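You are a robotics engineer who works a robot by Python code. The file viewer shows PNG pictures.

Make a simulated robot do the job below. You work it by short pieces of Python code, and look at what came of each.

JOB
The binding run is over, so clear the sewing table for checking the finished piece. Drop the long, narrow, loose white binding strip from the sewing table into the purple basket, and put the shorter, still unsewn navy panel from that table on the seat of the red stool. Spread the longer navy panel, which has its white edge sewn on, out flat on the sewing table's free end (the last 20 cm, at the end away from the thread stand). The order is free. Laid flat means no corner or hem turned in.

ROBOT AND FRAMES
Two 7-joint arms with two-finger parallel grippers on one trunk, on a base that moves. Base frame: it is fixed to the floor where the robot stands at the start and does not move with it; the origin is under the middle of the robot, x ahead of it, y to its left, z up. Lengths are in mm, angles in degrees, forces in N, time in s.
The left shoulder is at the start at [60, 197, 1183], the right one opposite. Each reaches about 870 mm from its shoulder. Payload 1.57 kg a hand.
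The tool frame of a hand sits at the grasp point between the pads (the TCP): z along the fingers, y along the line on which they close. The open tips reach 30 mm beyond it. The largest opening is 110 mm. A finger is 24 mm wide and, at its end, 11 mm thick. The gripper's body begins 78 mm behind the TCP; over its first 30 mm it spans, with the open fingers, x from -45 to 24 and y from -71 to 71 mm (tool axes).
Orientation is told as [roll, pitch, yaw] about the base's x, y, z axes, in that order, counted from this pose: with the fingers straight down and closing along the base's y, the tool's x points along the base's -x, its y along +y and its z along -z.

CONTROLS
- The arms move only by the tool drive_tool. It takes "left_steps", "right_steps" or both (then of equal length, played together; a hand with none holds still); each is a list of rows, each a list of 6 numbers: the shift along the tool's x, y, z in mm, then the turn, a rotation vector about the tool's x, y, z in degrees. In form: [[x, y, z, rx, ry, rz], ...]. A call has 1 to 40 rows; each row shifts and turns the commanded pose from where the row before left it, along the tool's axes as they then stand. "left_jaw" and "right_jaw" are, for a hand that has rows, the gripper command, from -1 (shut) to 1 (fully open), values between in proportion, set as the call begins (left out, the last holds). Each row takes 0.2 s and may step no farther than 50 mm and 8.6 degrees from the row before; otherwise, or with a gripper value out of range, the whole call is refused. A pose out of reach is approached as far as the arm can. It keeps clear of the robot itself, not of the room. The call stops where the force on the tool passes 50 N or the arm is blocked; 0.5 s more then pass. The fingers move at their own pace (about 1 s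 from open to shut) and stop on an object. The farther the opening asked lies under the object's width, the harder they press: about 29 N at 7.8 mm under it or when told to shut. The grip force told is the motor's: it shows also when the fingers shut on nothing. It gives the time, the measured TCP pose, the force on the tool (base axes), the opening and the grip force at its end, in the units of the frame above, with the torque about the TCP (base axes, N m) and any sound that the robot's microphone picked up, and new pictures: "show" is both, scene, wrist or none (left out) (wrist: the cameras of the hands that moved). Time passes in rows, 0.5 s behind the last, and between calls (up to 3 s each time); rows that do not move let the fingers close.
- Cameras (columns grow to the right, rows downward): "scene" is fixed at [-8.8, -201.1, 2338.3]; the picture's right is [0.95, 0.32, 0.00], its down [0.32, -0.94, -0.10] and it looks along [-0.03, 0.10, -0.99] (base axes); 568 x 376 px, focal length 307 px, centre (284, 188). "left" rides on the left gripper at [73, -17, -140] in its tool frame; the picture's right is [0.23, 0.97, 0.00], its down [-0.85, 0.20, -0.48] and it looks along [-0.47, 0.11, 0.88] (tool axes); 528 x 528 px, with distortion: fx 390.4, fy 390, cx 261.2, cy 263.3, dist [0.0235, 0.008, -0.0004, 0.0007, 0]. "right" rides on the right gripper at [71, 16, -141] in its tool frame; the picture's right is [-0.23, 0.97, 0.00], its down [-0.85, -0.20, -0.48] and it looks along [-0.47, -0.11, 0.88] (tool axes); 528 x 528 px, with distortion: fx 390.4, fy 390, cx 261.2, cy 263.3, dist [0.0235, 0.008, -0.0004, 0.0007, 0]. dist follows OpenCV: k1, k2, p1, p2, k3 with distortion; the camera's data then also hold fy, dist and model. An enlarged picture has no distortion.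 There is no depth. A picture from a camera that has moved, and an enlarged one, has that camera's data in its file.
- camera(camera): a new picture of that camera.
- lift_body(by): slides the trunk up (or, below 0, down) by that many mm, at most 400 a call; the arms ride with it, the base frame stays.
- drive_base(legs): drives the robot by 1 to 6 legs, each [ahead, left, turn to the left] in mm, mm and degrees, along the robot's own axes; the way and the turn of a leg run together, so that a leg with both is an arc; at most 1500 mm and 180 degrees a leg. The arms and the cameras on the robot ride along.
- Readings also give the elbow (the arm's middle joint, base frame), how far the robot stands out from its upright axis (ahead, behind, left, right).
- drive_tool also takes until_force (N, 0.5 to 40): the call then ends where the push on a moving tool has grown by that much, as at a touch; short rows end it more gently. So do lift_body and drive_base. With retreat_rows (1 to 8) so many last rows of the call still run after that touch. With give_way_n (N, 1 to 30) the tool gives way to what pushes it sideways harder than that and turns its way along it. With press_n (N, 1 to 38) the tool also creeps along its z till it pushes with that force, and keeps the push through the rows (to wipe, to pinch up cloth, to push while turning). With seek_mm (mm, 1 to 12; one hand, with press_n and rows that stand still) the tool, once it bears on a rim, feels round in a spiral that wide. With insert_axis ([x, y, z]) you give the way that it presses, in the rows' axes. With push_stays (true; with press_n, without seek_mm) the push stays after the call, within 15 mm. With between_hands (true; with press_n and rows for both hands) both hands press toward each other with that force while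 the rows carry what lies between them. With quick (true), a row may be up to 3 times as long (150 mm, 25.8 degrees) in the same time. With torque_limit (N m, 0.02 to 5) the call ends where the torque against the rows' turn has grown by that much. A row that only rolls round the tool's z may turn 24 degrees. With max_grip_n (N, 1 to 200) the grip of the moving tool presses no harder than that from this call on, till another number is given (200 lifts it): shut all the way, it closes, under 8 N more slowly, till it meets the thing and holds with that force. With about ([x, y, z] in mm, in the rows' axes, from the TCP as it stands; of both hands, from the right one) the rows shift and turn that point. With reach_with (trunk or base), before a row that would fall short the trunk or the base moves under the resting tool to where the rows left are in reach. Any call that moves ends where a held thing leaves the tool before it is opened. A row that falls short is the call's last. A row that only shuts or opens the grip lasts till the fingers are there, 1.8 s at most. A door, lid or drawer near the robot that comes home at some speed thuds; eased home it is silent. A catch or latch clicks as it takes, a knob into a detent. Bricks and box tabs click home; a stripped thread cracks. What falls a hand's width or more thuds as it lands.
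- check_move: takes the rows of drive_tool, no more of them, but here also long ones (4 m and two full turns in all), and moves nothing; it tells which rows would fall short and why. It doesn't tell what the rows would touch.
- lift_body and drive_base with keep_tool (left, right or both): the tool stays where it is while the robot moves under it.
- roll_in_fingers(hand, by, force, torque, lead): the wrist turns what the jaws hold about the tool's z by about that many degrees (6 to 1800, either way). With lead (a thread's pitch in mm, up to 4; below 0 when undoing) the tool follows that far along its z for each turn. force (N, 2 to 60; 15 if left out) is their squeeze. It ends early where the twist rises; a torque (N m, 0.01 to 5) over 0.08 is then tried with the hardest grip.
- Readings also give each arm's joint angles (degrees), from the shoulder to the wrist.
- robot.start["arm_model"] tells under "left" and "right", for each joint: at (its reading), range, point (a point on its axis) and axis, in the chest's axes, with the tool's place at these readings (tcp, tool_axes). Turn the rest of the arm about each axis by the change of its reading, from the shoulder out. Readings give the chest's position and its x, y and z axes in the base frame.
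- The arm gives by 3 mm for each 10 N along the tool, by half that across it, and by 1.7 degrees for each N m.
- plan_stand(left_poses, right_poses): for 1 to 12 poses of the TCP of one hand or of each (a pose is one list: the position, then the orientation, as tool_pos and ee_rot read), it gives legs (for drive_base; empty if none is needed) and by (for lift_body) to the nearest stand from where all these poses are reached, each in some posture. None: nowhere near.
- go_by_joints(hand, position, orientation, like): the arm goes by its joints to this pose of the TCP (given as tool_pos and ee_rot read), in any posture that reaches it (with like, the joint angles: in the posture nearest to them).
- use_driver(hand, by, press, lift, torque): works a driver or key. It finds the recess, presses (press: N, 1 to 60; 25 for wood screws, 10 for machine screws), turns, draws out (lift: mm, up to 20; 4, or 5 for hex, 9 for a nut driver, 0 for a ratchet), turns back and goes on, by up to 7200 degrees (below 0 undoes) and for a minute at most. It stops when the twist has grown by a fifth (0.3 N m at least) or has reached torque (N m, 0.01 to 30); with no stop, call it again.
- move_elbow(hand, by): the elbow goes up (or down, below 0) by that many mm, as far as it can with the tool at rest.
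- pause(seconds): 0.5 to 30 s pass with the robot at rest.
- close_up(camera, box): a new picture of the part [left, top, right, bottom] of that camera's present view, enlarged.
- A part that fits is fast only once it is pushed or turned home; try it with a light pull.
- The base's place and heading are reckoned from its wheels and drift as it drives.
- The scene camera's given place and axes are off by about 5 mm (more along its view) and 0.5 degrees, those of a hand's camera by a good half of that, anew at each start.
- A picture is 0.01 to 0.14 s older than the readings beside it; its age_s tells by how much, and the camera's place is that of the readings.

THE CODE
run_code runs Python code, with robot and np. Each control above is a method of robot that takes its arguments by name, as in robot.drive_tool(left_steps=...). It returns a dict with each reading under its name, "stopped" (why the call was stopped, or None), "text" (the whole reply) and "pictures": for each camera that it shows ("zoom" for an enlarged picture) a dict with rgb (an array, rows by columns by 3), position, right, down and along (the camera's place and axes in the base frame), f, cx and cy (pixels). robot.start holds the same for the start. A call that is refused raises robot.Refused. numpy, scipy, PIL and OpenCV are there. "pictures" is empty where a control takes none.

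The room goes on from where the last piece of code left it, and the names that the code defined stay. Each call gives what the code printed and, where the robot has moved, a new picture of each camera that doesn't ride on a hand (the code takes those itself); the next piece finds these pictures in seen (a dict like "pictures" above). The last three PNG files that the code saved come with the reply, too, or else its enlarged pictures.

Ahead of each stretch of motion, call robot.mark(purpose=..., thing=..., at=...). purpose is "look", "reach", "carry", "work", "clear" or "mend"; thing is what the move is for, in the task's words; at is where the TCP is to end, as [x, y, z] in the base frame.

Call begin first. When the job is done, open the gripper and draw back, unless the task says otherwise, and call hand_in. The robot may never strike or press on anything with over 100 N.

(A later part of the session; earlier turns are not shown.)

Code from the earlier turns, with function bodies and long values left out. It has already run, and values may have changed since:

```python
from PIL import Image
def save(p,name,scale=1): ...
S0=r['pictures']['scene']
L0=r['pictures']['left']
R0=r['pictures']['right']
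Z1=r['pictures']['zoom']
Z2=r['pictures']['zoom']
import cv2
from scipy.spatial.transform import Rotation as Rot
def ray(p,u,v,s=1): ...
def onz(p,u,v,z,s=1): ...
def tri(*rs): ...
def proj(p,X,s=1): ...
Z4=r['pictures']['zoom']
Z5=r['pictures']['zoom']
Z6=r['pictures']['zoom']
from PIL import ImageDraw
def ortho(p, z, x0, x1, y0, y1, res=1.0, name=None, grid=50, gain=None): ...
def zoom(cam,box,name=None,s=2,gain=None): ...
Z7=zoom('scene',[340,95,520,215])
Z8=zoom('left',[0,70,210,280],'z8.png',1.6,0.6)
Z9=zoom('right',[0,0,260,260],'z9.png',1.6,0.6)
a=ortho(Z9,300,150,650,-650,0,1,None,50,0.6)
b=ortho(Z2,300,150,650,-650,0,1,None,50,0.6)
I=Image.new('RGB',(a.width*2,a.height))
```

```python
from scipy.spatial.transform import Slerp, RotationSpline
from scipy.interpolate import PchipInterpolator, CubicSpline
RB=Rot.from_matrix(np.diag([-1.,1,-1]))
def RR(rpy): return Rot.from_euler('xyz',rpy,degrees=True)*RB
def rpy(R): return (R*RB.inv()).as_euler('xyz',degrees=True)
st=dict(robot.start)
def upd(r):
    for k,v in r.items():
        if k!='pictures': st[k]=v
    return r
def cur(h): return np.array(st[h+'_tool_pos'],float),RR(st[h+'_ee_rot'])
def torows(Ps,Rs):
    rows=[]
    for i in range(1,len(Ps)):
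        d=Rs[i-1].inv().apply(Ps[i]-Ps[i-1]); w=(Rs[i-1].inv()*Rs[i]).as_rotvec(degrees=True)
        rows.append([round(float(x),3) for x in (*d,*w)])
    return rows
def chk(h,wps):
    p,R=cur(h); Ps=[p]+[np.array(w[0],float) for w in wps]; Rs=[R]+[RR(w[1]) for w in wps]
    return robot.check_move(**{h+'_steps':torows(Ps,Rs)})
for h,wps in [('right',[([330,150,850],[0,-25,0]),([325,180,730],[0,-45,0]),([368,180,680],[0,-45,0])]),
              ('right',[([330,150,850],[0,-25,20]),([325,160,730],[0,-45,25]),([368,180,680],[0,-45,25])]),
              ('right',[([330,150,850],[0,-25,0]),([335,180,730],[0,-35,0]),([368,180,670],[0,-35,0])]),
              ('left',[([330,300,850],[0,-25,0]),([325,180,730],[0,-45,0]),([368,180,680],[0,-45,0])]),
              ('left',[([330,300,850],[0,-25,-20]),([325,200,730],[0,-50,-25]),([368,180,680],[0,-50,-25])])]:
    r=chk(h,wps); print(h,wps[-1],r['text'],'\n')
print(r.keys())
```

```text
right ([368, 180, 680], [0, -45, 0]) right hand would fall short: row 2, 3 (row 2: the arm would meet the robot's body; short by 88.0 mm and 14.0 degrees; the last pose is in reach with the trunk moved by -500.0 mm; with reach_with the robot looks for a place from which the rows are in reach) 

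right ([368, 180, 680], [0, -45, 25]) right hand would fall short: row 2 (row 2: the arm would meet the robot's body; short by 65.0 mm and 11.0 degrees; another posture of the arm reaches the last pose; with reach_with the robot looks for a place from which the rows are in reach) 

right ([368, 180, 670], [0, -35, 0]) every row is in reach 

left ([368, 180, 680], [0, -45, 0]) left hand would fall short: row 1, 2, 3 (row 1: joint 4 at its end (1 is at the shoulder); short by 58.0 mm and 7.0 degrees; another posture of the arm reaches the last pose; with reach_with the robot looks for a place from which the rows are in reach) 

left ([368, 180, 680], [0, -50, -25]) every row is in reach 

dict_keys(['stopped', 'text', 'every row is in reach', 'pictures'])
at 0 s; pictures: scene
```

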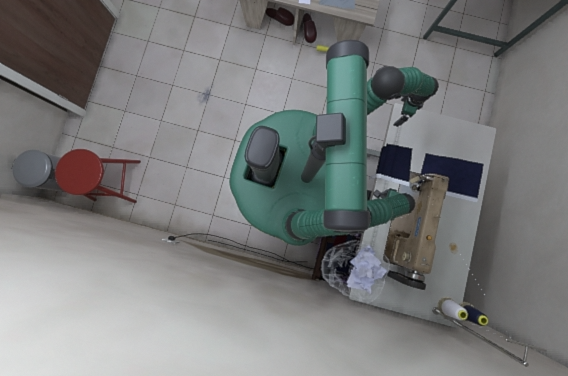

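```python
ZB1=zoom('right',[0,60,180,330],'zb1.png',1.8,0.7)
ZB2=zoom('scene',[312,230,400,310],'zb2.png',2,0.7)
AM=robot.start['arm_model']
def fk(h,q):
    m=AM[h];R=np.eye(3);t=np.zeros(3);pts=[]
    for i in range(7):
        a=np.array(m['axis'][i]);p=np.array(m['point'][i])
        pts.append(R@p+t)
        Ri=Rot.from_rotvec(a/np.linalg.norm(a)*np.radians(q[i]-m['at'][i])).as_matrix()
        t=R@(p-Ri@p)+t;R=R@Ri
    return R@np.array(m['tcp'])+t,R@np.array(m['tool_axes']).T,np.array(pts)
from scipy.optimize import least_squares
def ik(h,P,R,base=(1.5,0.9,0),cz=1182,q0=None):
    B=Rot.from_euler('z',base[2],degrees=True);o=np.array([base[0],base[1],cz])
    Pl=B.inv().apply(np.array(P,float)-o);Rl=(B.inv()*R).as_matrix()
    q0=np.array(st[h+'_joint angles'] if q0 is None else q0,float);rg=np.array(AM[h]['range'])
    def f(q):
        p,r,_=fk(h,q);return np.r_[p-Pl,300*Rot.from_matrix(r@Rl.T).as_rotvec(),0.03*(q-q0)]
    s=least_squares(f,np.clip(q0,rg[:,0]+1,rg[:,1]-1),bounds=(rg[:,0],rg[:,1]))
    pts=B.apply(fk(h,s.x)[2])+o
    return s.x,round(float(np.linalg.norm(s.fun[:6])),1),pts[3],pts[5]
for bx,by in ((0,0),(-150,0),(-150,150),(-150,250)):
    print(bx,by,ik('right',[368,180,680],RR([0,-50,4]),(bx,by,0)))
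    print('    ',ik('right',[380,-210,520],RR([0,-55,-30]),(bx,by,0)))
```

```text
0 0 (array([-113.2,  112.1,  -50.4,   80.5,   25.2,    9.9,   94.1]), 0.1, array([ -26.8,   68.5, 1045. ]), array([182.4, 167. , 836.4]))
     (array([-38.3, 127.6,  -4.3,  68.9,  59.7, -58.8,  19.6]), 0.1, array([236.1, -61.6, 965.7]), array([ 207.6, -110.6,  659.5]))
-150 0 (array([-51.9,  97.7,   2. ,  59.4,  68.6, -39.1, -29.4]), 0.1, array([  94.1,   40.5, 1106.9]), array([182.3, 166.9, 836.3]))
     (array([-15.6, 130.4,   1.2,  37.9,  52.3, -47.8, -12.1]), 0.1, array([ 114. , -140.5,  955.1]), array([ 207.6, -110.6,  659.5]))
-150 150 (array([-54.6,  92.9, -16.6,  89. ,  37.7, -39.6,  18.7]), 0.0, array([  95. ,  196.7, 1133.7]), array([182.4, 166.9, 836.3]))
     (array([  2.2, 130.4, -14. ,  40.6,  34.3, -42.2,   5. ]), 0.1, array([122. , -65.5, 955.6]), array([ 207.6, -110.5,  659.5]))
-150 250 (array([-39.3,  92.1, -14. ,  98.9,  20.4, -53.1,  22.3]), 0.0, array([ 152.8,  240.1, 1137.5]), array([182.4, 167. , 836.3]))
     (array([ 25.7, 138.6, -10.4,  17.2,  11.9, -30.3,   2.3]), 0.7, array([ 67.2, -32. , 926.9]), array([ 207.4, -110.4,  660.1]))
at 0 s; pictures: zb1.png, zb2.png
```

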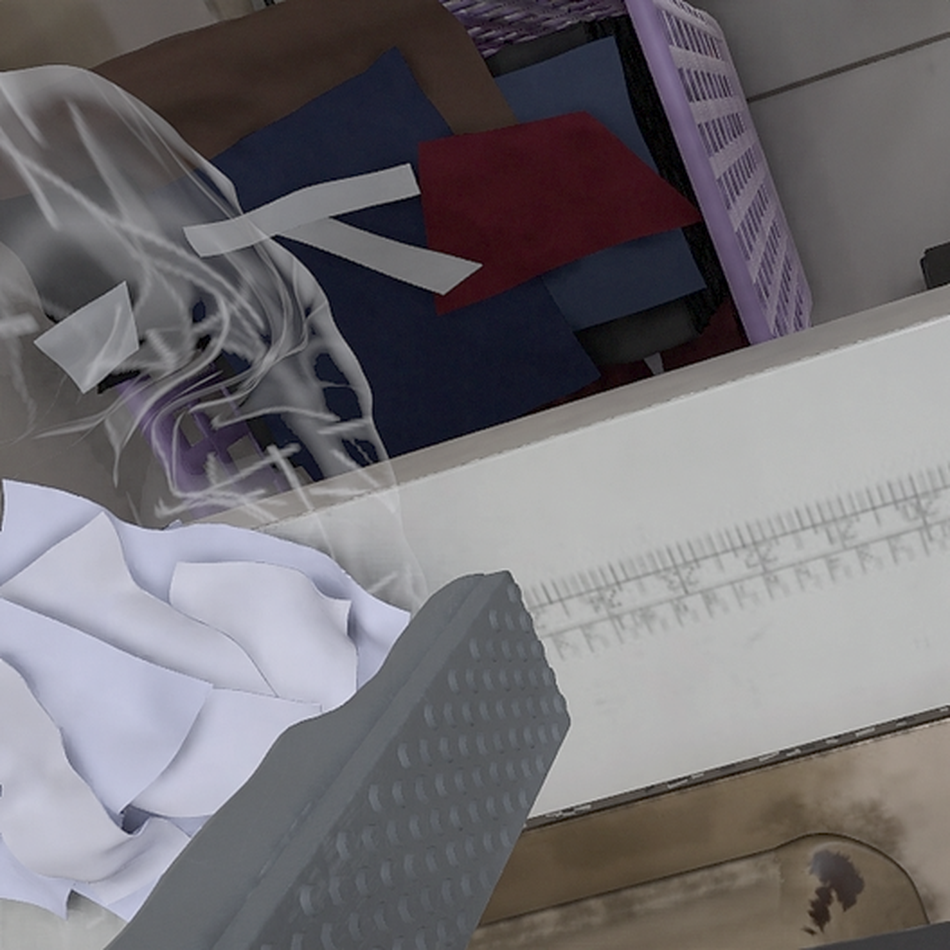

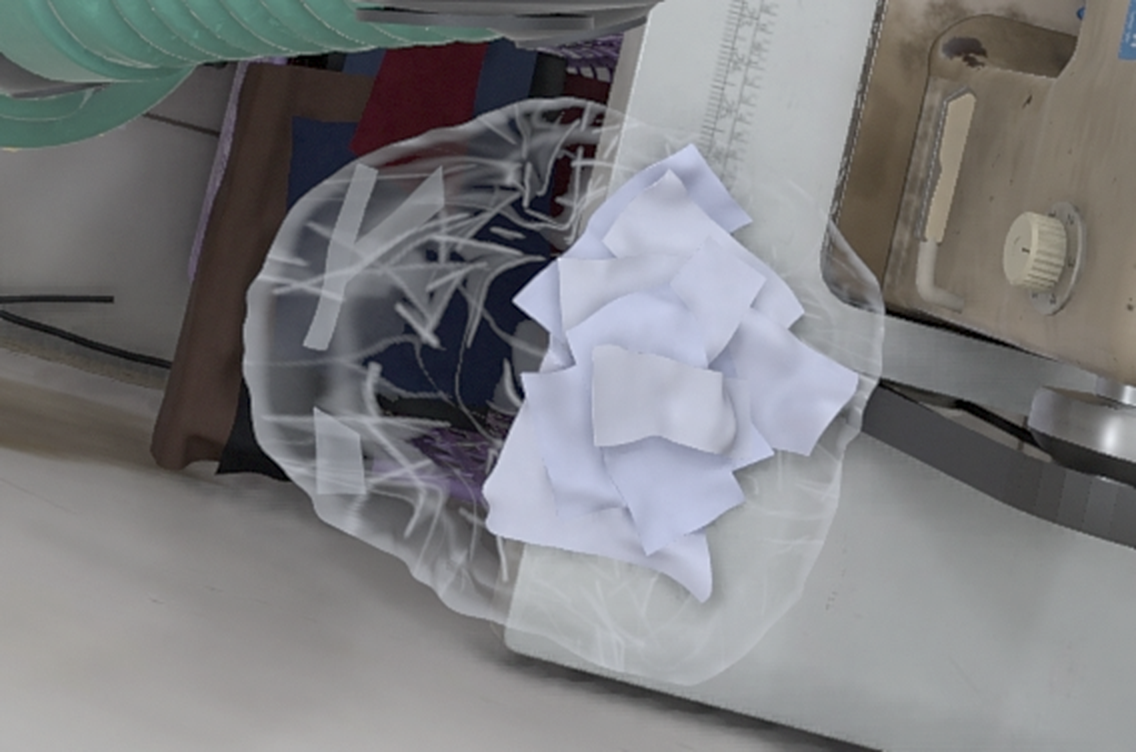

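```python
def path(h,wps,vmax=40,wmax=7,n=None,ease=True):
    p,R=cur(h)
    Ps=np.array([p]+[np.array(w[0],float) for w in wps]); Rs=Rot.concatenate([R]+[w[1] if isinstance(w[1],Rot) else RR(w[1]) for w in wps])
    seg=[max(np.linalg.norm(Ps[i+1]-Ps[i])/vmax,np.degrees((Rs[i].inv()*Rs[i+1]).magnitude())/wmax,1e-3) for i in range(len(Ps)-1)]
    t=np.r_[0,np.cumsum(seg)]
    fp=PchipInterpolator(t,Ps); fr=Slerp(t,Rs)
    N=n or max(2,int(np.ceil(t[-1]))+(2 if ease else 0))
    while True:
        w=np.ones(N)
        if ease and N>=4: w[0]=w[-1]=0.35; w[1]=w[-2]=0.75
        s=np.clip(np.r_[0,np.cumsum(w)]/w.sum()*t[-1],0,t[-1])
        rows=torows(fp(s),fr(s)); A=np.array(rows)
        if n or (np.linalg.norm(A[:,:3],axis=1).max()<49 and np.linalg.norm(A[:,3:],axis=1).max()<8.4): return rows
        N+=1
def brief(r):
    upd(r)
    for k in ['stopped','clock','robot x, y, heading','chest position']+[h+s for h in('left','right') for s in('_tool_pos','_ee_rot','_ft_force','_ft_torque','_width','_finger_force','_joint angles')]:
        print(k,r.get(k),end='; ')
    known=set(robot.start.keys())
    print({k:v for k,v in r.items() if k not in known})
robot.mark(purpose='reach',thing='white binding strip',at=[368,180,678])
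r=robot.drive_base(legs=[[-160,70,0]]); brief(r)
for yaw in (-10,0,10):
    print(yaw,chk('right',[([270,150,820],[0,-35,yaw]),([305,180,720],[0,-55,yaw]),([368,180,678],[0,-55,yaw]),([310,100,700],[0,-55,0]),([330,-150,680],[0,-55,-20]),([380,-210,520],[0,-55,-30])])['text'])
```

```text
stopped None; clock 3.0; robot x, y, heading [-157.3, 71.7, -0.1]; chest position [-156.6, 72.9, 1180.8]; left_tool_pos [181.8, 499.7, 1017.6]; left_ee_rot [-0.1, 0.2, 0.1]; left_ft_force [0.1, 0.1, -0.7]; left_ft_torque [0.0, 0.0, -0.03]; left_width 109.9; left_finger_force 0.1; left_joint angles [40.2, 17.5, 1.0, 120.4, -0.4, 42.2, -39.0]; right_tool_pos [223.4, 64.4, 1012.1]; right_ee_rot [-0.2, 0.1, 0.0]; right_ft_force [0.3, 0.1, 0.6]; right_ft_torque [-0.01, 0.0, 0.0]; right_width 110.3; right_finger_force 0.1; right_joint angles [-19.9, 20.0, 12.2, 118.4, -6.3, 42.3, 36.1]; {}
-10 right hand would fall short: row 6 (row 6: the arm would meet the robot's body; short by 64.0 mm and 4.0 degrees; the last pose is in reach with the trunk moved by -100.0 mm; with reach_with the robot looks for a place from which the rows are in reach)
0 right hand would fall short: row 6 (row 6: the arm would meet the robot's body; short by 63.0 mm and 4.0 degrees; the last pose is in reach with the trunk moved by -100.0 mm; with reach_with the robot looks for a place from which the rows are in reach)
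10 right hand would fall short: row 6 (row 6: the arm would meet the robot's body; short by 63.0 mm and 4.0 degrees; the last pose is in reach with the trunk moved by -100.0 mm; with reach_with the robot looks for a place from which the rows are in reach)
at 3 s; pictures: scene
```

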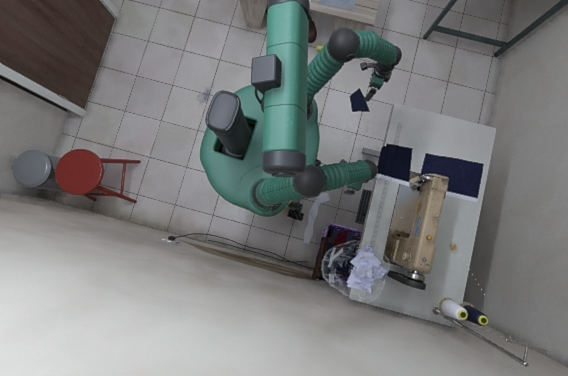

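```python
ZB3=zoom('scene',[285,185,405,300],'zb3.png',2,0.7)
ZT=zoom('scene',[340,95,520,215]); ortho(ZT,760,280,980,50,700,0.7,'o1.png',gain=0.6)
R1=robot.camera(camera='right')['pictures']['right']; save(R1,'r1.png',1.6)
L1=robot.camera(camera='left')['pictures']['left']
```

```text
at 3 s; pictures: zb3.png, o1.png, r1.png
```

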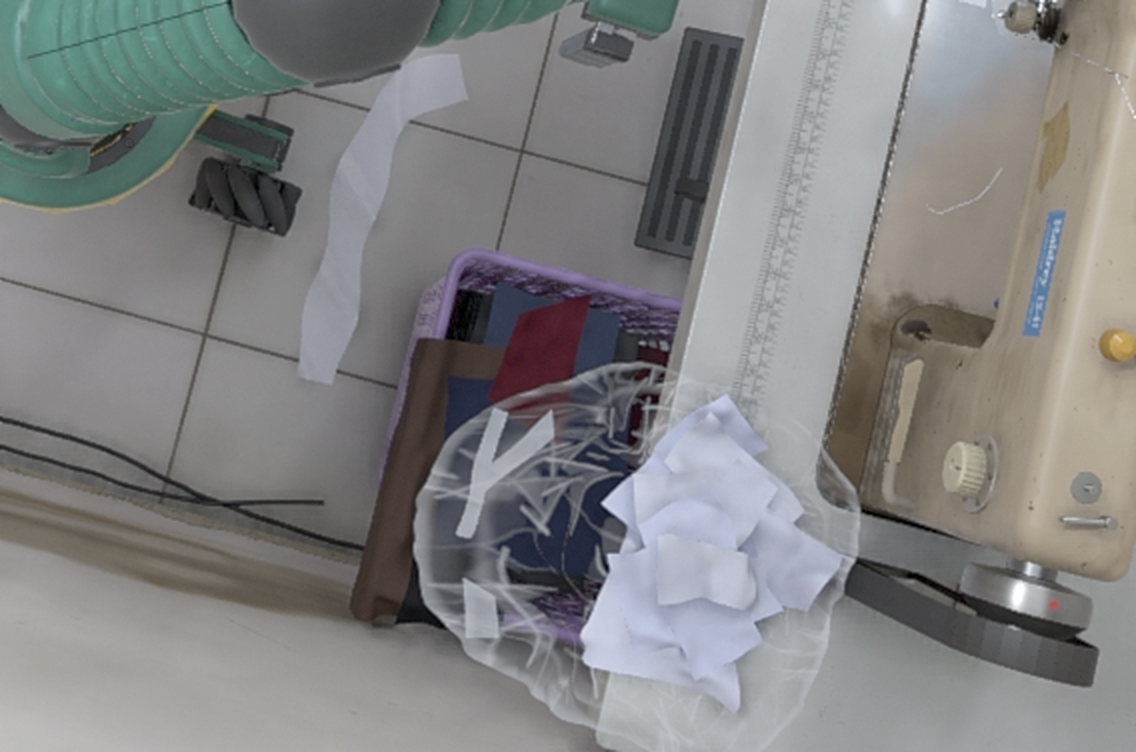

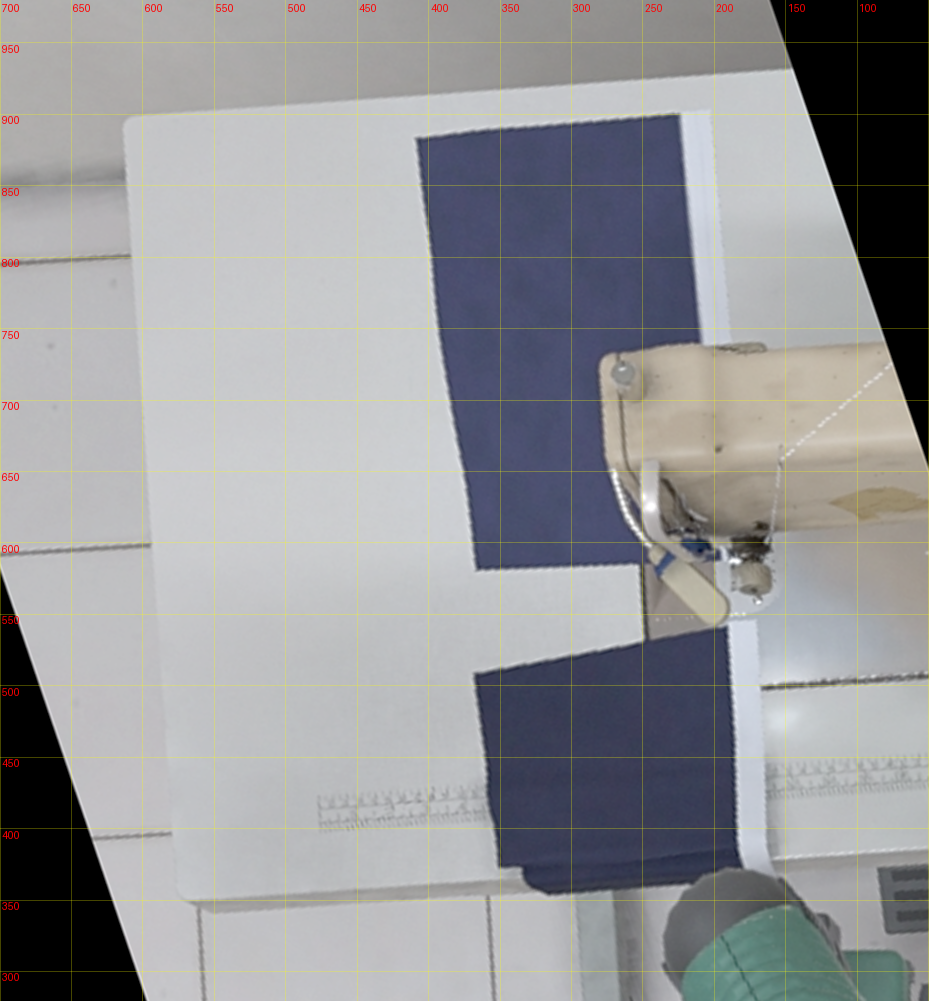

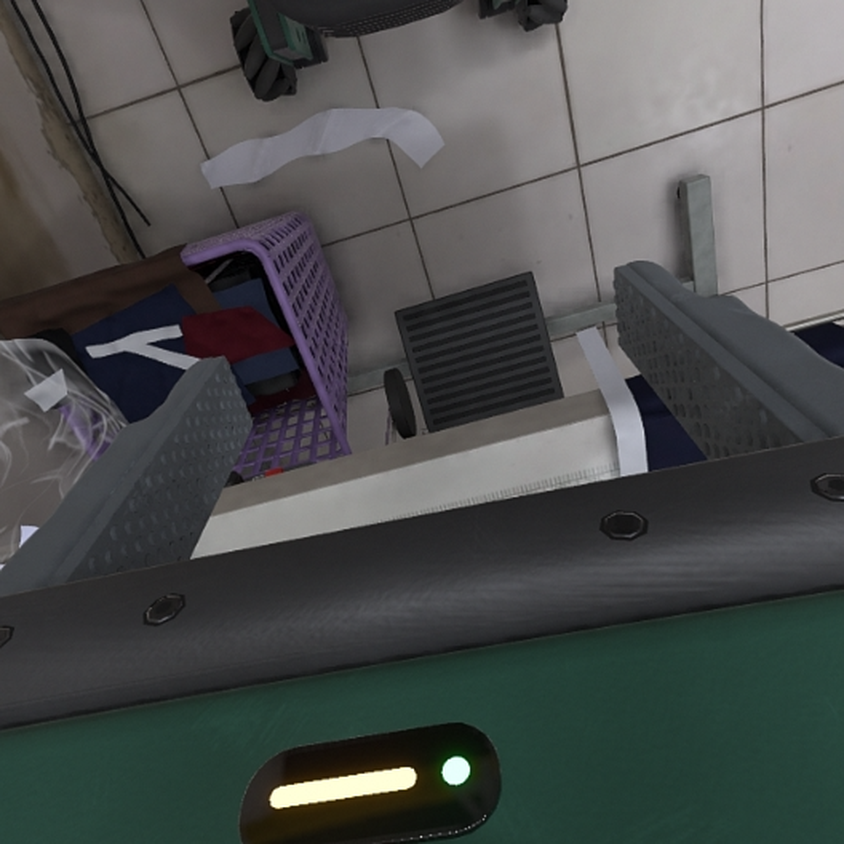

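```python
def jaw(mm): return float(np.clip(mm/55-1,-1,1))
rows=path('right',[([272,160,845],[0,-52,-3])])
print(len(rows),robot.check_move(right_steps=rows)['text'])
robot.mark(purpose='reach',thing='white binding strip',at=[368,180,678])
r=robot.drive_tool(right_steps=rows,right_jaw=jaw(70),show='wrist'); brief(r)
R2=r['pictures']['right']; save(R2,'r2.png',1.8)
uv=proj(R2,[590,190,770])[0]; print(uv)
ZF=zoom('right',[int(uv[0]-45),int(uv[1]-45),int(uv[0]+45),int(uv[1]+45)],'zf.png',1.8,0.7)
```

```text
10 every row is in reach
stopped None; clock 7.8; robot x, y, heading [-157.3, 71.5, -0.1]; chest position [-156.5, 72.5, 1180.8]; left_tool_pos [181.4, 499.2, 1018.1]; left_ee_rot [-0.1, 0.1, 0.0]; left_ft_force [-0.2, 0.9, -0.4]; left_ft_torque [-0.01, -0.04, -0.03]; left_width 109.9; left_finger_force 0.2; left_joint angles [40.2, 17.4, 1.0, 120.6, -0.4, 42.0, -38.9]; right_tool_pos [268.2, 158.2, 846.3]; right_ee_rot [0.1, -51.9, -3.1]; right_ft_force [-0.8, -0.5, -0.3]; right_ft_torque [-0.03, -0.01, 0.02]; right_width 70.0; right_finger_force 0.0; right_joint angles [-19.0, 75.6, 42.1, 116.1, -132.1, 84.4, 152.6]; {"right joints allow a turn about the tool's z of": [50.0, -40.0]}
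[323.1 232.5]
at 8 s; pictures: scene, r2.png, zf.png
```

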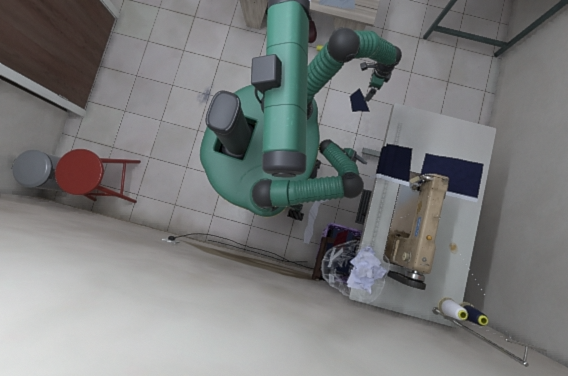

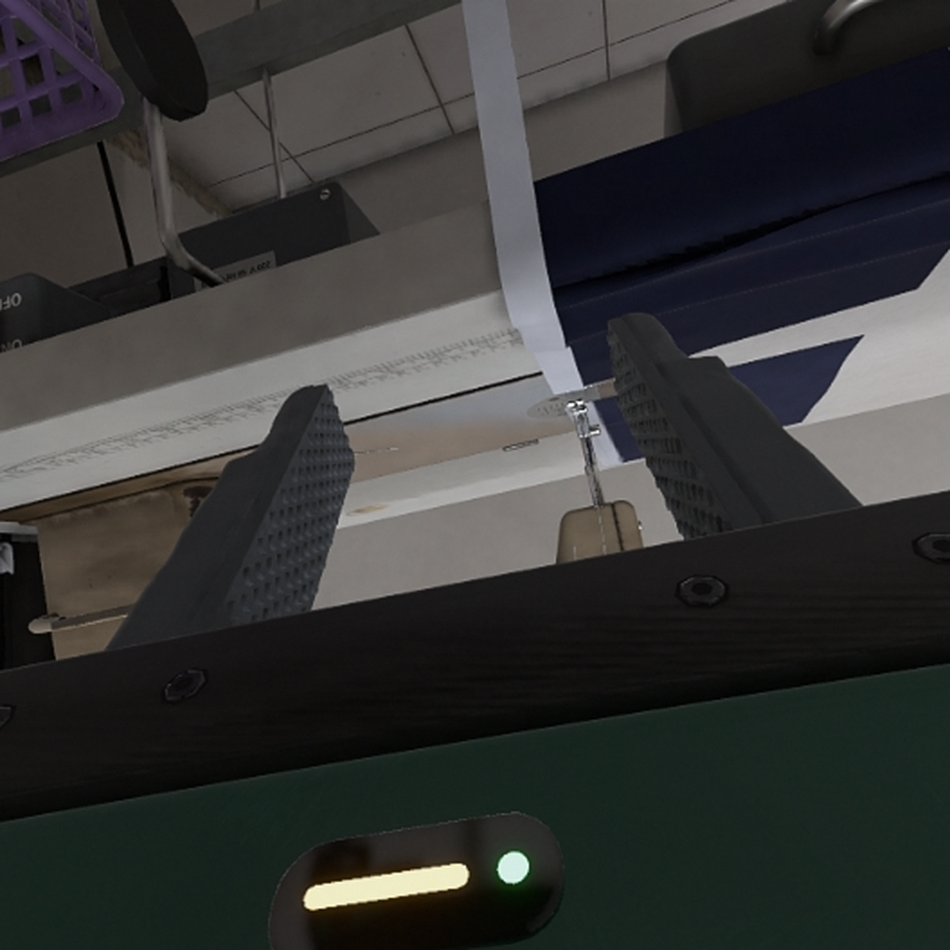

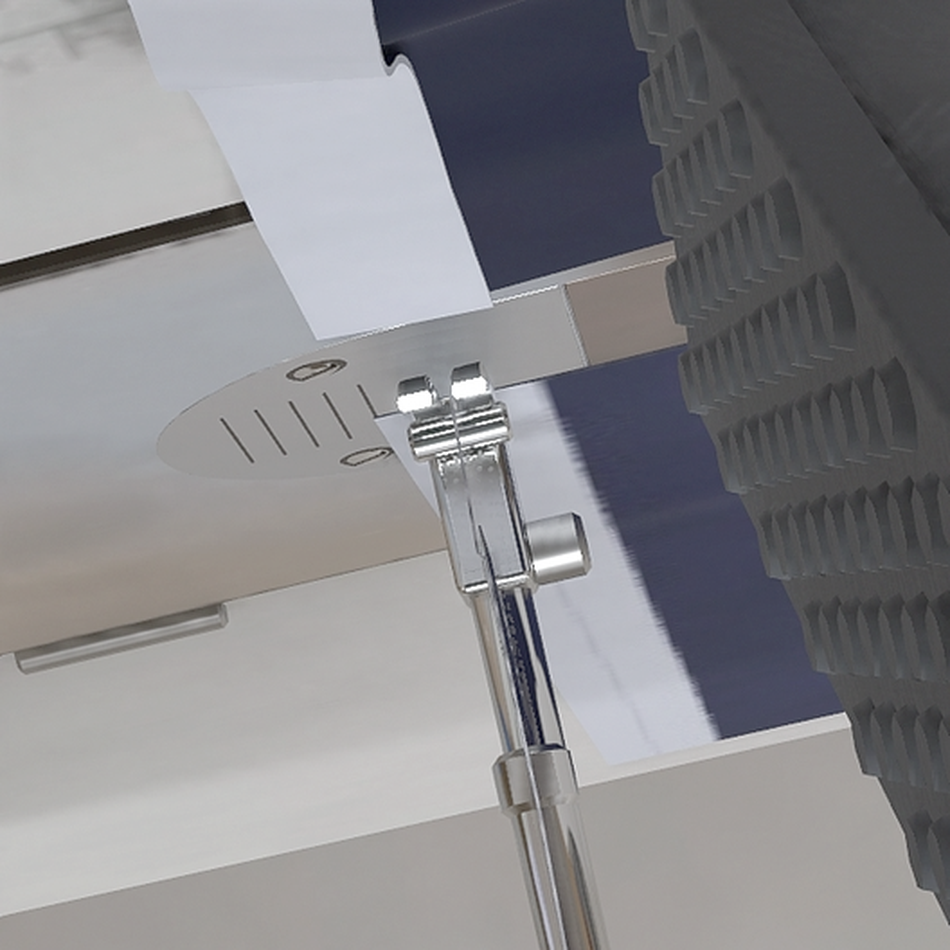

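```python
def onx(p,u,v,x,s=1):
    o,d=ray(p,u,v,s); return o+d*(x-o[0])/d[0]
print('strip',onx(R2,462,0,370,1.8),onx(R2,505,0,370,1.8),onx(R2,478,110,367,1.8),onx(R2,521,100,367,1.8),'hem',onx(R2,535,182,367,1.8),onx(R2,949,52,358,1.8),'table under',onx(R2,487,200,377,1.8),onx(R2,503,290,377,1.8))
print('tail',tri(ray(R1,577,333,1.6),ray(Z1,111,447,2),ray(Z8,228,101,1.6)),tri(ray(R1,596,326,1.6),ray(Z1,114,424,2),ray(Z8,289,107,1.6)))
print('long corner',tri(ray(R2,864,335,1.8),ray(Z1,537,249,2)),'strip far end',tri(ray(ZF,317,339,1.8),ray(Z5,262,491,2)))
print('panel corner at foot',onz(ZF,375,418,760.5,1.8),'toes',onz(ZF,412,377,760.5,1.8))
print('basket near corner',tri(ray(R1,262,247,1.6),ray(Z9,545,128,1.6),ray(ZB3,460,256,2)))
for z in (400,420,440): print(z,'far corner',onz(R2,120,105,z,1.8),onz(R1,345,452,z,1.6),'S rim',onz(ZB3,460,256,z,2),onz(ZB3,680,305,z,2),onz(ZB3,560,635,z,2),onz(ZB3,420,340,z,2))
print('red',tri(ray(Z9,630,398,1.6),ray(ZB3,590,295,2),ray(R1,294,343,1.6)),tri(ray(Z9,525,297,1.6),ray(ZB3,521,312,2),ray(R1,252,306,1.6)))
print('blue',tri(ray(Z9,550,226,1.6),ray(ZB3,495,287,2),ray(R1,261,279,1.6)),tri(ray(Z9,635,460,1.6),ray(ZB3,618,313,2),ray(R1,297,369,1.6)))
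print('navy',tri(ray(Z9,349,236,1.6),ray(ZB3,448,376,2),ray(R1,173,285,1.6)))
print('knee',tri(ray(R1,400,402,1.6),ray(R2,155,40,1.8)))
for yaw in (-10,0):
    print(yaw,chk('right',[([305,180,720],[0,-55,yaw]),([368,180,678],[0,-55,yaw]),([310,100,700],[0,-55,-10]),([320,-150,700],[0,-55,-25]),([380,-210,560],[0,-55,-30])])['text'])
ZF2=zoom('right',[0,0,200,220],'zf2.png',1.8,0.6)
```

```text
strip [370.  175.4 636.9] [370.  192.3 643.2] [367.  173.  688.8] [367.  190.2 690.1] hem [367.  188.8 725.2] [358.  329.6 727.5] table under [377.  168.9 721. ] [377.  168.  760.1]
tail (array([374.5, 171.6, 621.6]), [3.4, 3.4, 0.4]) (array([372.2, 189.3, 619.8]), [3.2, 3.4, 0.5])
long corner (array([582.6, 369.1, 758.5]), [1.8, 1.8]) strip far end (array([547.1, 173.5, 760. ]), [2.6, 2.6])
panel corner at foot [588.2 180.  760.5] toes [573.2 185.1 760.5]
basket near corner (array([ 266.4, -134.8,  420. ]), [8.2, 2.8, 6.0])
400 far corner [ 616.3 -142.3  400. ] [ 574.  -123.3  400. ] S rim [ 263.7 -136.8  400. ] [ 477.5 -113.4  400. ] [ 461.9 -443.8  400. ] [ 252.1 -225.   400. ]
420 far corner [ 595.3 -128.6  420. ] [ 562.7 -117.9  420. ] S rim [ 260.9 -137.5  420. ] [ 472.5 -114.3  420. ] [ 457.  -441.3  420. ] [ 249.4 -224.7  420. ]
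440 far corner [ 574.3 -114.9  440. ] [ 551.5 -112.4  440. ] S rim [ 258.1 -138.1  440. ] [ 467.5 -115.2  440. ] [ 452.2 -438.8  440. ] [ 246.7 -224.5  440. ]
red (array([ 392.5, -132.6,  423.6]), [3.2, 4.3, 2.1]) (array([ 334.4, -168.7,  424.5]), [0.5, 3.3, 3.1])
blue (array([ 307.5, -151.8,  405. ]), [3.0, 4.3, 5.3]) (array([ 423.5, -139.3,  428.3]), [3.6, 6.2, 3.1])
navy (array([ 287.5, -247.2,  428.3]), [1.5, 4.0, 4.3])
knee (array([459.4, -12.1, 514.4]), [0.2, 0.2])
-10 right hand would fall short: row 5 (row 5: the arm would meet the robot's body; short by 20.0 mm and 1.0 degrees; the last pose is in reach with the trunk moved by -50.0 mm; with reach_with the robot looks for a place from which the rows are in reach)
0 right hand would fall short: row 5 (row 5: the arm would meet the robot's body; short by 19.0 mm and 1.0 degrees; the last pose is in reach with the trunk moved by -50.0 mm; with reach_with the robot looks for a place from which the rows are in reach)
at 8 s; pictures: scene, zf2.png
```

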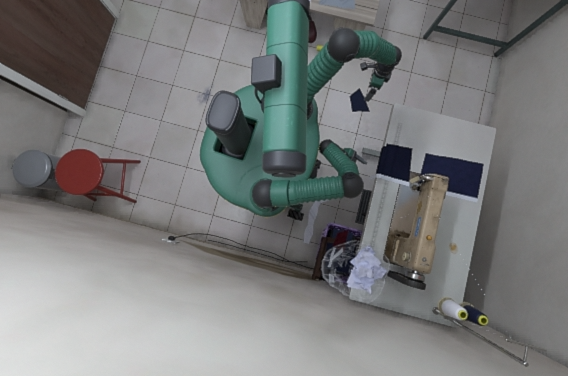

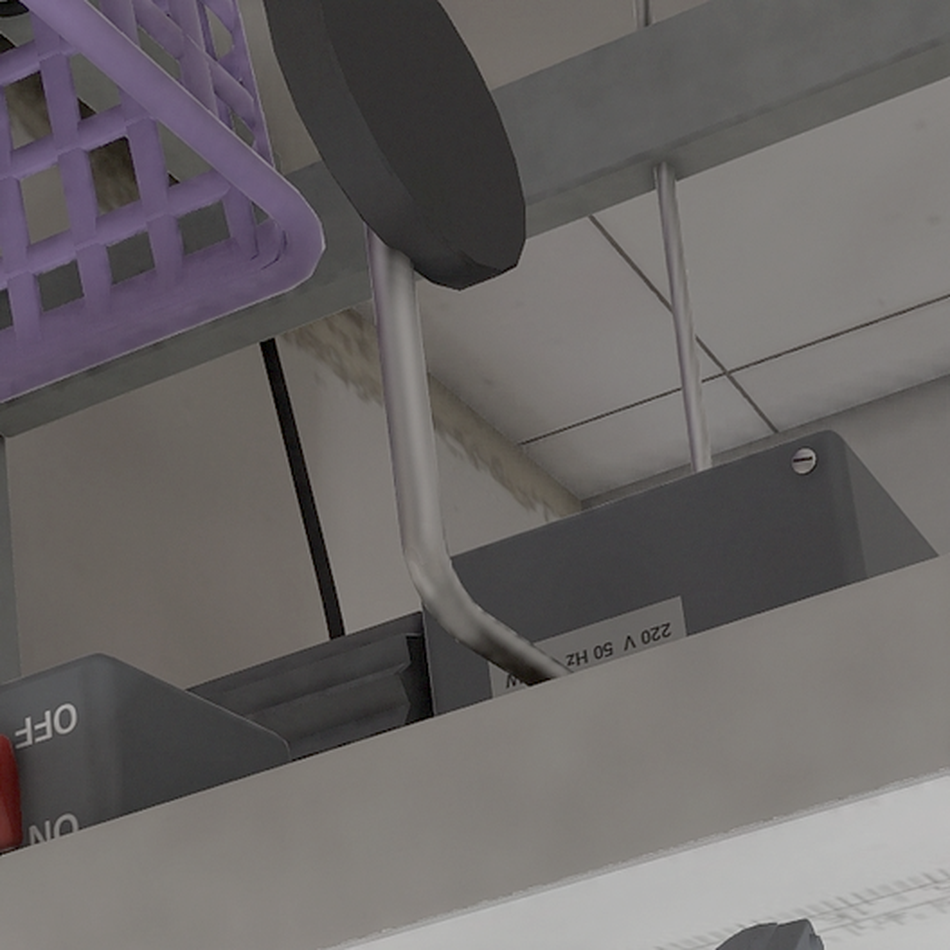

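```python
r=robot.camera(camera='right'); print([k for k in r.keys()]); upd(r); print(st['right_tool_pos'], r['pictures']['right']['position']-R2['position'])
rows=path('right',[([300,183,745],[0,-55,-10]),([364,181,690],[0,-55,-10])],vmax=30)
print(len(rows),robot.check_move(right_steps=rows)['text'])
robot.mark(purpose='reach',thing='white binding strip',at=[364,181,690])
r=robot.drive_tool(right_steps=rows,right_jaw=jaw(56),show='wrist'); brief(r)
R3=r['pictures']['right']; save(R3,'r3.png',1.8)
zoom('scene',[335,140,425,200],'zs.png',2,0.7)
```

```text
['stopped', 'text', 'taken', 'pictures']
[268.2, 158.2, 846.3] [0. 0. 0.]
9 every row is in reach
stopped None; clock 10.0; robot x, y, heading [-157.3, 71.5, -0.1]; chest position [-156.1, 73.7, 1178.6]; left_tool_pos [181.9, 499.0, 1017.2]; left_ee_rot [-0.1, 0.1, 0.0]; left_ft_force [-0.9, -0.3, 0.0]; left_ft_torque [0.02, -0.02, 0.01]; left_width 109.9; left_finger_force 0.0; left_joint angles [40.2, 17.1, 1.0, 120.6, -0.4, 42.3, -38.9]; right_tool_pos [367.1, 183.1, 690.8]; right_ee_rot [-0.4, -54.9, -9.5]; right_ft_force [-1.0, 0.6, -0.3]; right_ft_torque [0.01, 0.02, 0.0]; right_width 56.1; right_finger_force 0.1; right_joint angles [-25.8, 104.5, 38.8, 66.8, -139.4, 71.8, 141.8]; {"right joints allow a turn about the tool's z of": [40.0, 0.0]}
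at 10 s; pictures: scene, r3.png, zs.png
```

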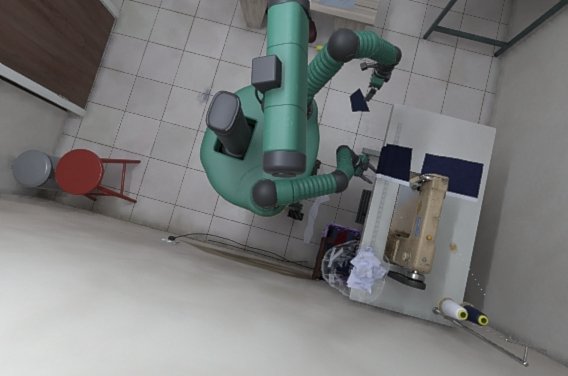

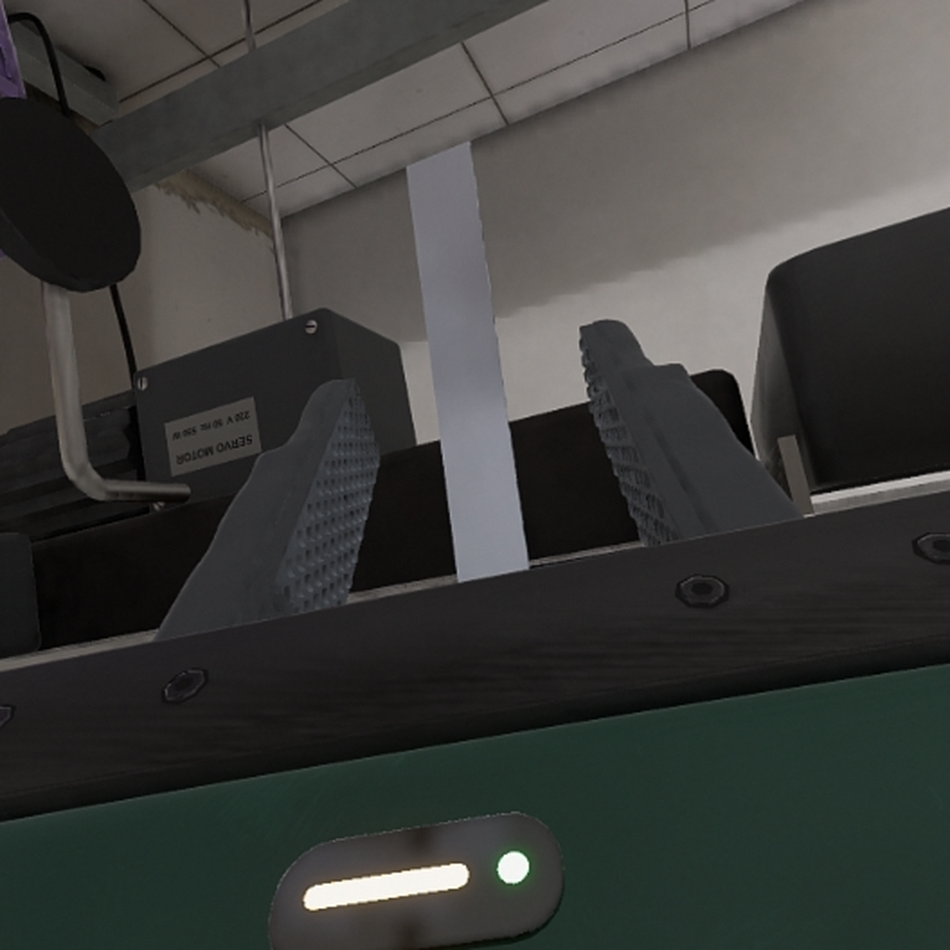

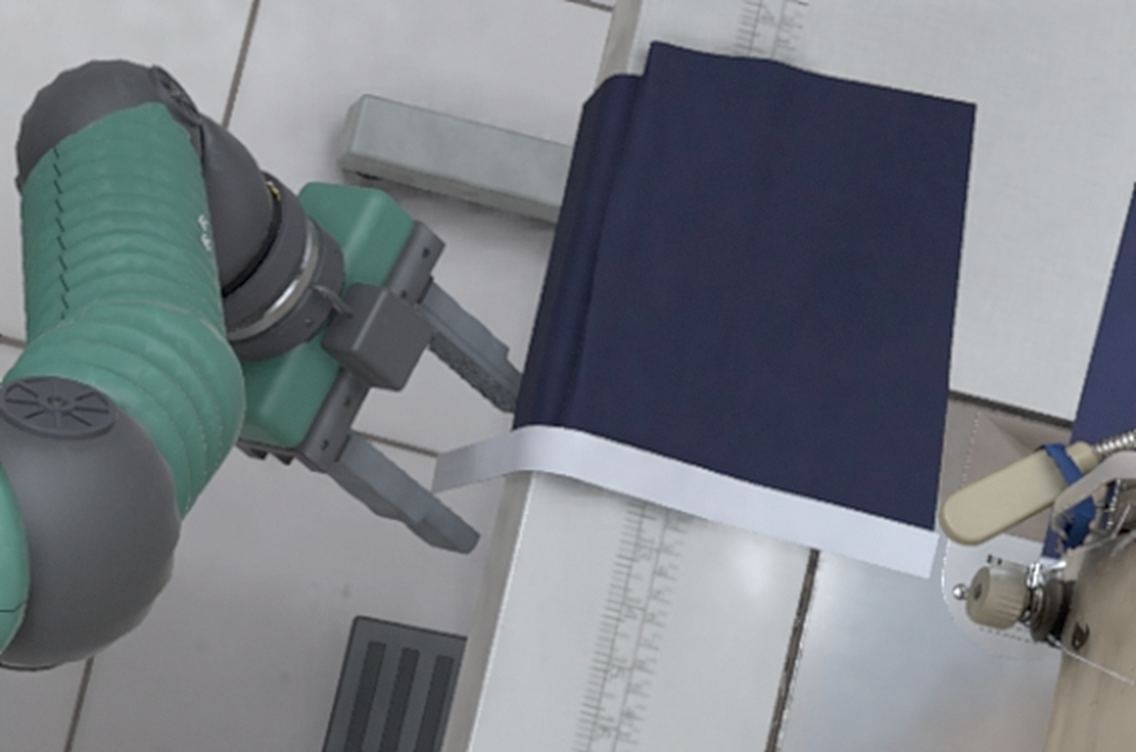

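```python
r=robot.drive_tool(right_steps=[[0]*6],right_jaw=-1,max_grip_n=15,show='wrist'); brief(r)
R4=r['pictures']['right']; save(R4,'r3.png',1.8)
zoom('scene',[335,140,425,200],'zs.png',2,0.7)
for wps in ([([318,130,715],[0,-55,-10]),([290,20,760],[0,-55,-20]),([300,-60,740],[0,-55,-35])],
            [([318,130,715],[0,-55,-10]),([290,20,760],[0,-45,-25]),([290,-70,740],[0,-40,-45])]):
    rows=path('right',wps,vmax=30);print(len(rows),robot.check_move(right_steps=rows)['text'])
```

```text
stopped None; clock 12.7; robot x, y, heading [-157.3, 71.5, -0.1]; chest position [-156.2, 73.8, 1178.6]; left_tool_pos [181.9, 499.1, 1017.1]; left_ee_rot [-0.1, 0.1, 0.0]; left_ft_force [-0.1, -0.3, -0.5]; left_ft_torque [0.0, 0.01, 0.01]; left_width 109.9; left_finger_force 0.1; left_joint angles [40.2, 17.1, 1.0, 120.6, -0.4, 42.3, -38.9]; right_tool_pos [367.5, 182.9, 690.8]; right_ee_rot [-0.3, -54.9, -9.8]; right_ft_force [-0.4, 0.7, -0.5]; right_ft_torque [0.01, 0.01, -0.01]; right_width 1.7; right_finger_force 15.5; right_joint angles [-25.8, 104.5, 38.6, 66.9, -139.5, 71.7, 142.1]; {'left_mean force': [-0.07, 0.04, 0.09], 'right_mean force': [0.06, 0.06, 0.05], "right joints allow a turn about the tool's z of": [40.0, 0.0]}
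12 every row is in reach
12 every row is in reach
at 15 s; pictures: scene, r3.png, zs.png
```

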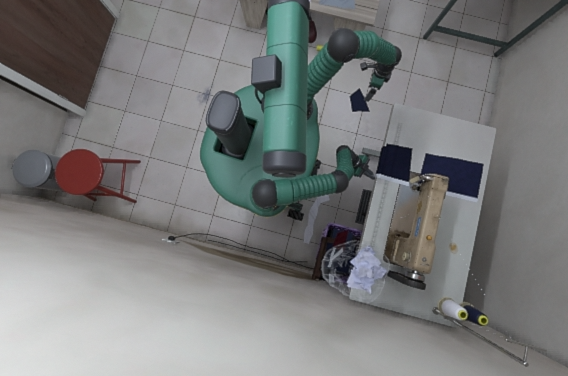

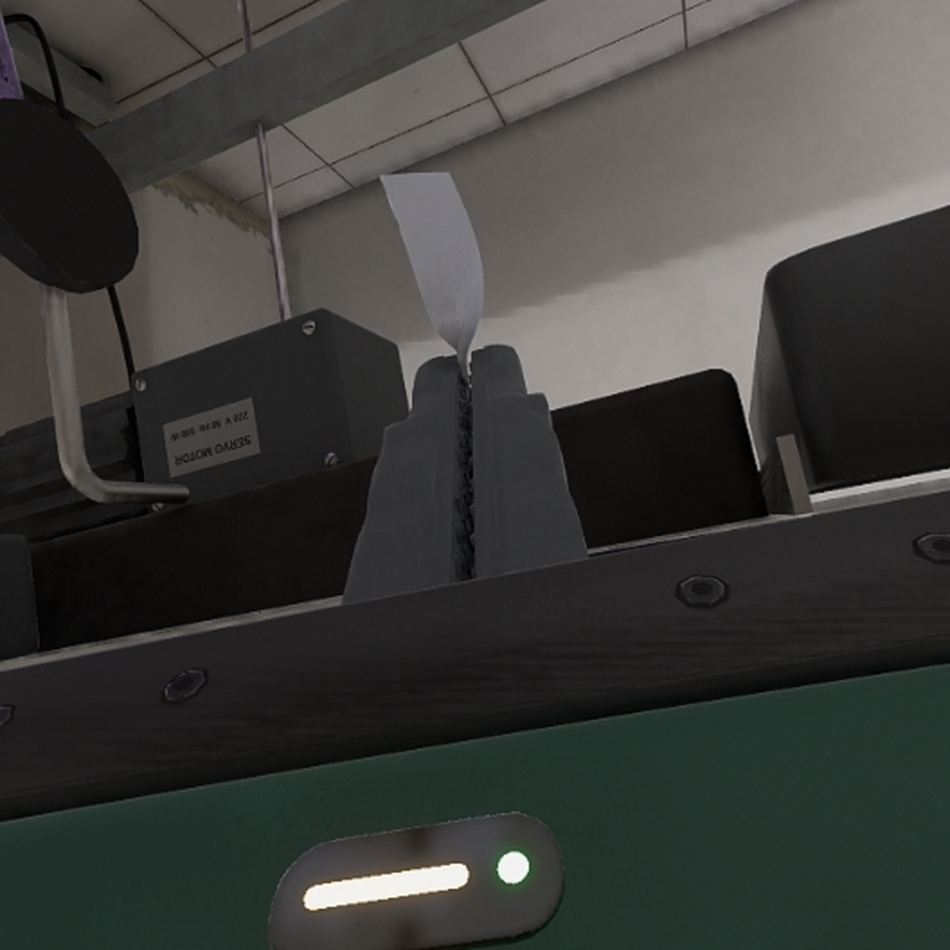

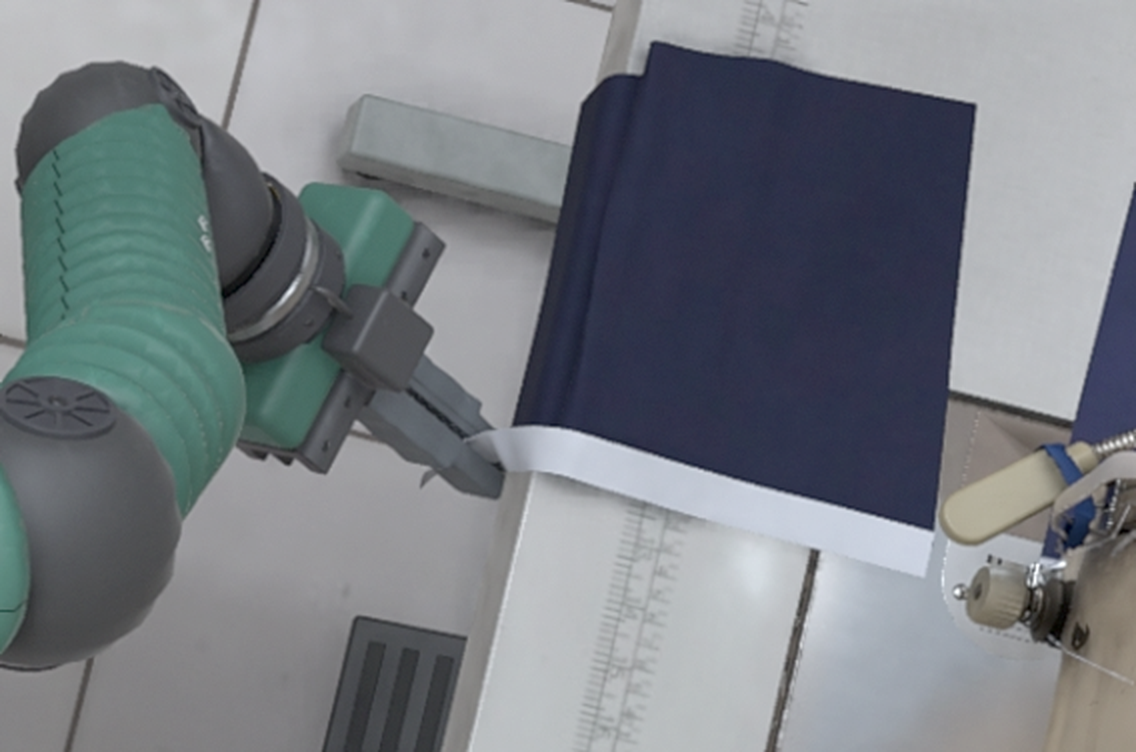

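```python
rows=path('right',[([312,140,722],[0,-50,-12]),([280,40,770],[0,-42,-28]),([290,-75,770],[0,-35,-45])],vmax=28)
c=robot.check_move(right_steps=rows);print(len(rows),c['text'])
if c.get('every row is in reach'):
    robot.mark(purpose='carry',thing='white binding strip',at=[390,-220,540])
    r=robot.drive_tool(right_steps=rows,show='wrist'); brief(r)
    R5=robot.camera(camera='right')['pictures']['right']; q=dict(R5); q['rgb']=(255*(R5['rgb']/255.)**0.7).astype(np.uint8); save(q,'r3.png',1.8)
    ZS=zoom('scene',[285,175,425,295],'zs.png',2,0.7)
```

```text
13 every row is in reach
at 16 s; pictures: scene
```

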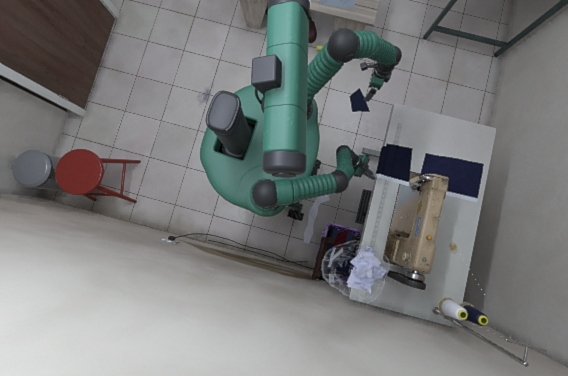

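```python
def hand(h,name,gain=0.7,s=1.8):
    p=robot.camera(camera=h)['pictures'][h]; q=dict(p); q['rgb']=(255*(p['rgb']/255.)**gain).astype(np.uint8); save(q,name,s); return p
robot.mark(purpose='carry',thing='white binding strip',at=[390,-220,540])
r=robot.drive_tool(right_steps=rows); brief(r)
R5=hand('right','r3.png')
ZS=zoom('scene',[285,175,425,295],'zs.png',2,0.7)
```

```text
stopped None; clock 19.2; robot x, y, heading [-157.3, 71.5, -0.1]; chest position [-156.9, 72.8, 1180.6]; left_tool_pos [181.9, 498.9, 1017.2]; left_ee_rot [-0.1, 0.1, 0.1]; left_ft_force [-0.2, -0.2, 0.0]; left_ft_torque [0.01, -0.01, 0.01]; left_width 109.9; left_finger_force 0.0; left_joint angles [40.3, 17.3, 0.9, 120.4, -0.3, 42.3, -39.2]; right_tool_pos [289.4, -76.3, 769.1]; right_ee_rot [0.2, -35.4, -45.0]; right_ft_force [0.4, -1.2, -0.1]; right_ft_torque [0.0, -0.02, 0.01]; right_width 1.7; right_finger_force 15.8; right_joint angles [15.8, 82.2, 42.0, 116.7, -125.2, 76.1, 159.1]; {"right joints allow a turn about the tool's z of": [50.0, -260.0]}
at 21 s; pictures: scene, r3.png, zs.png
```

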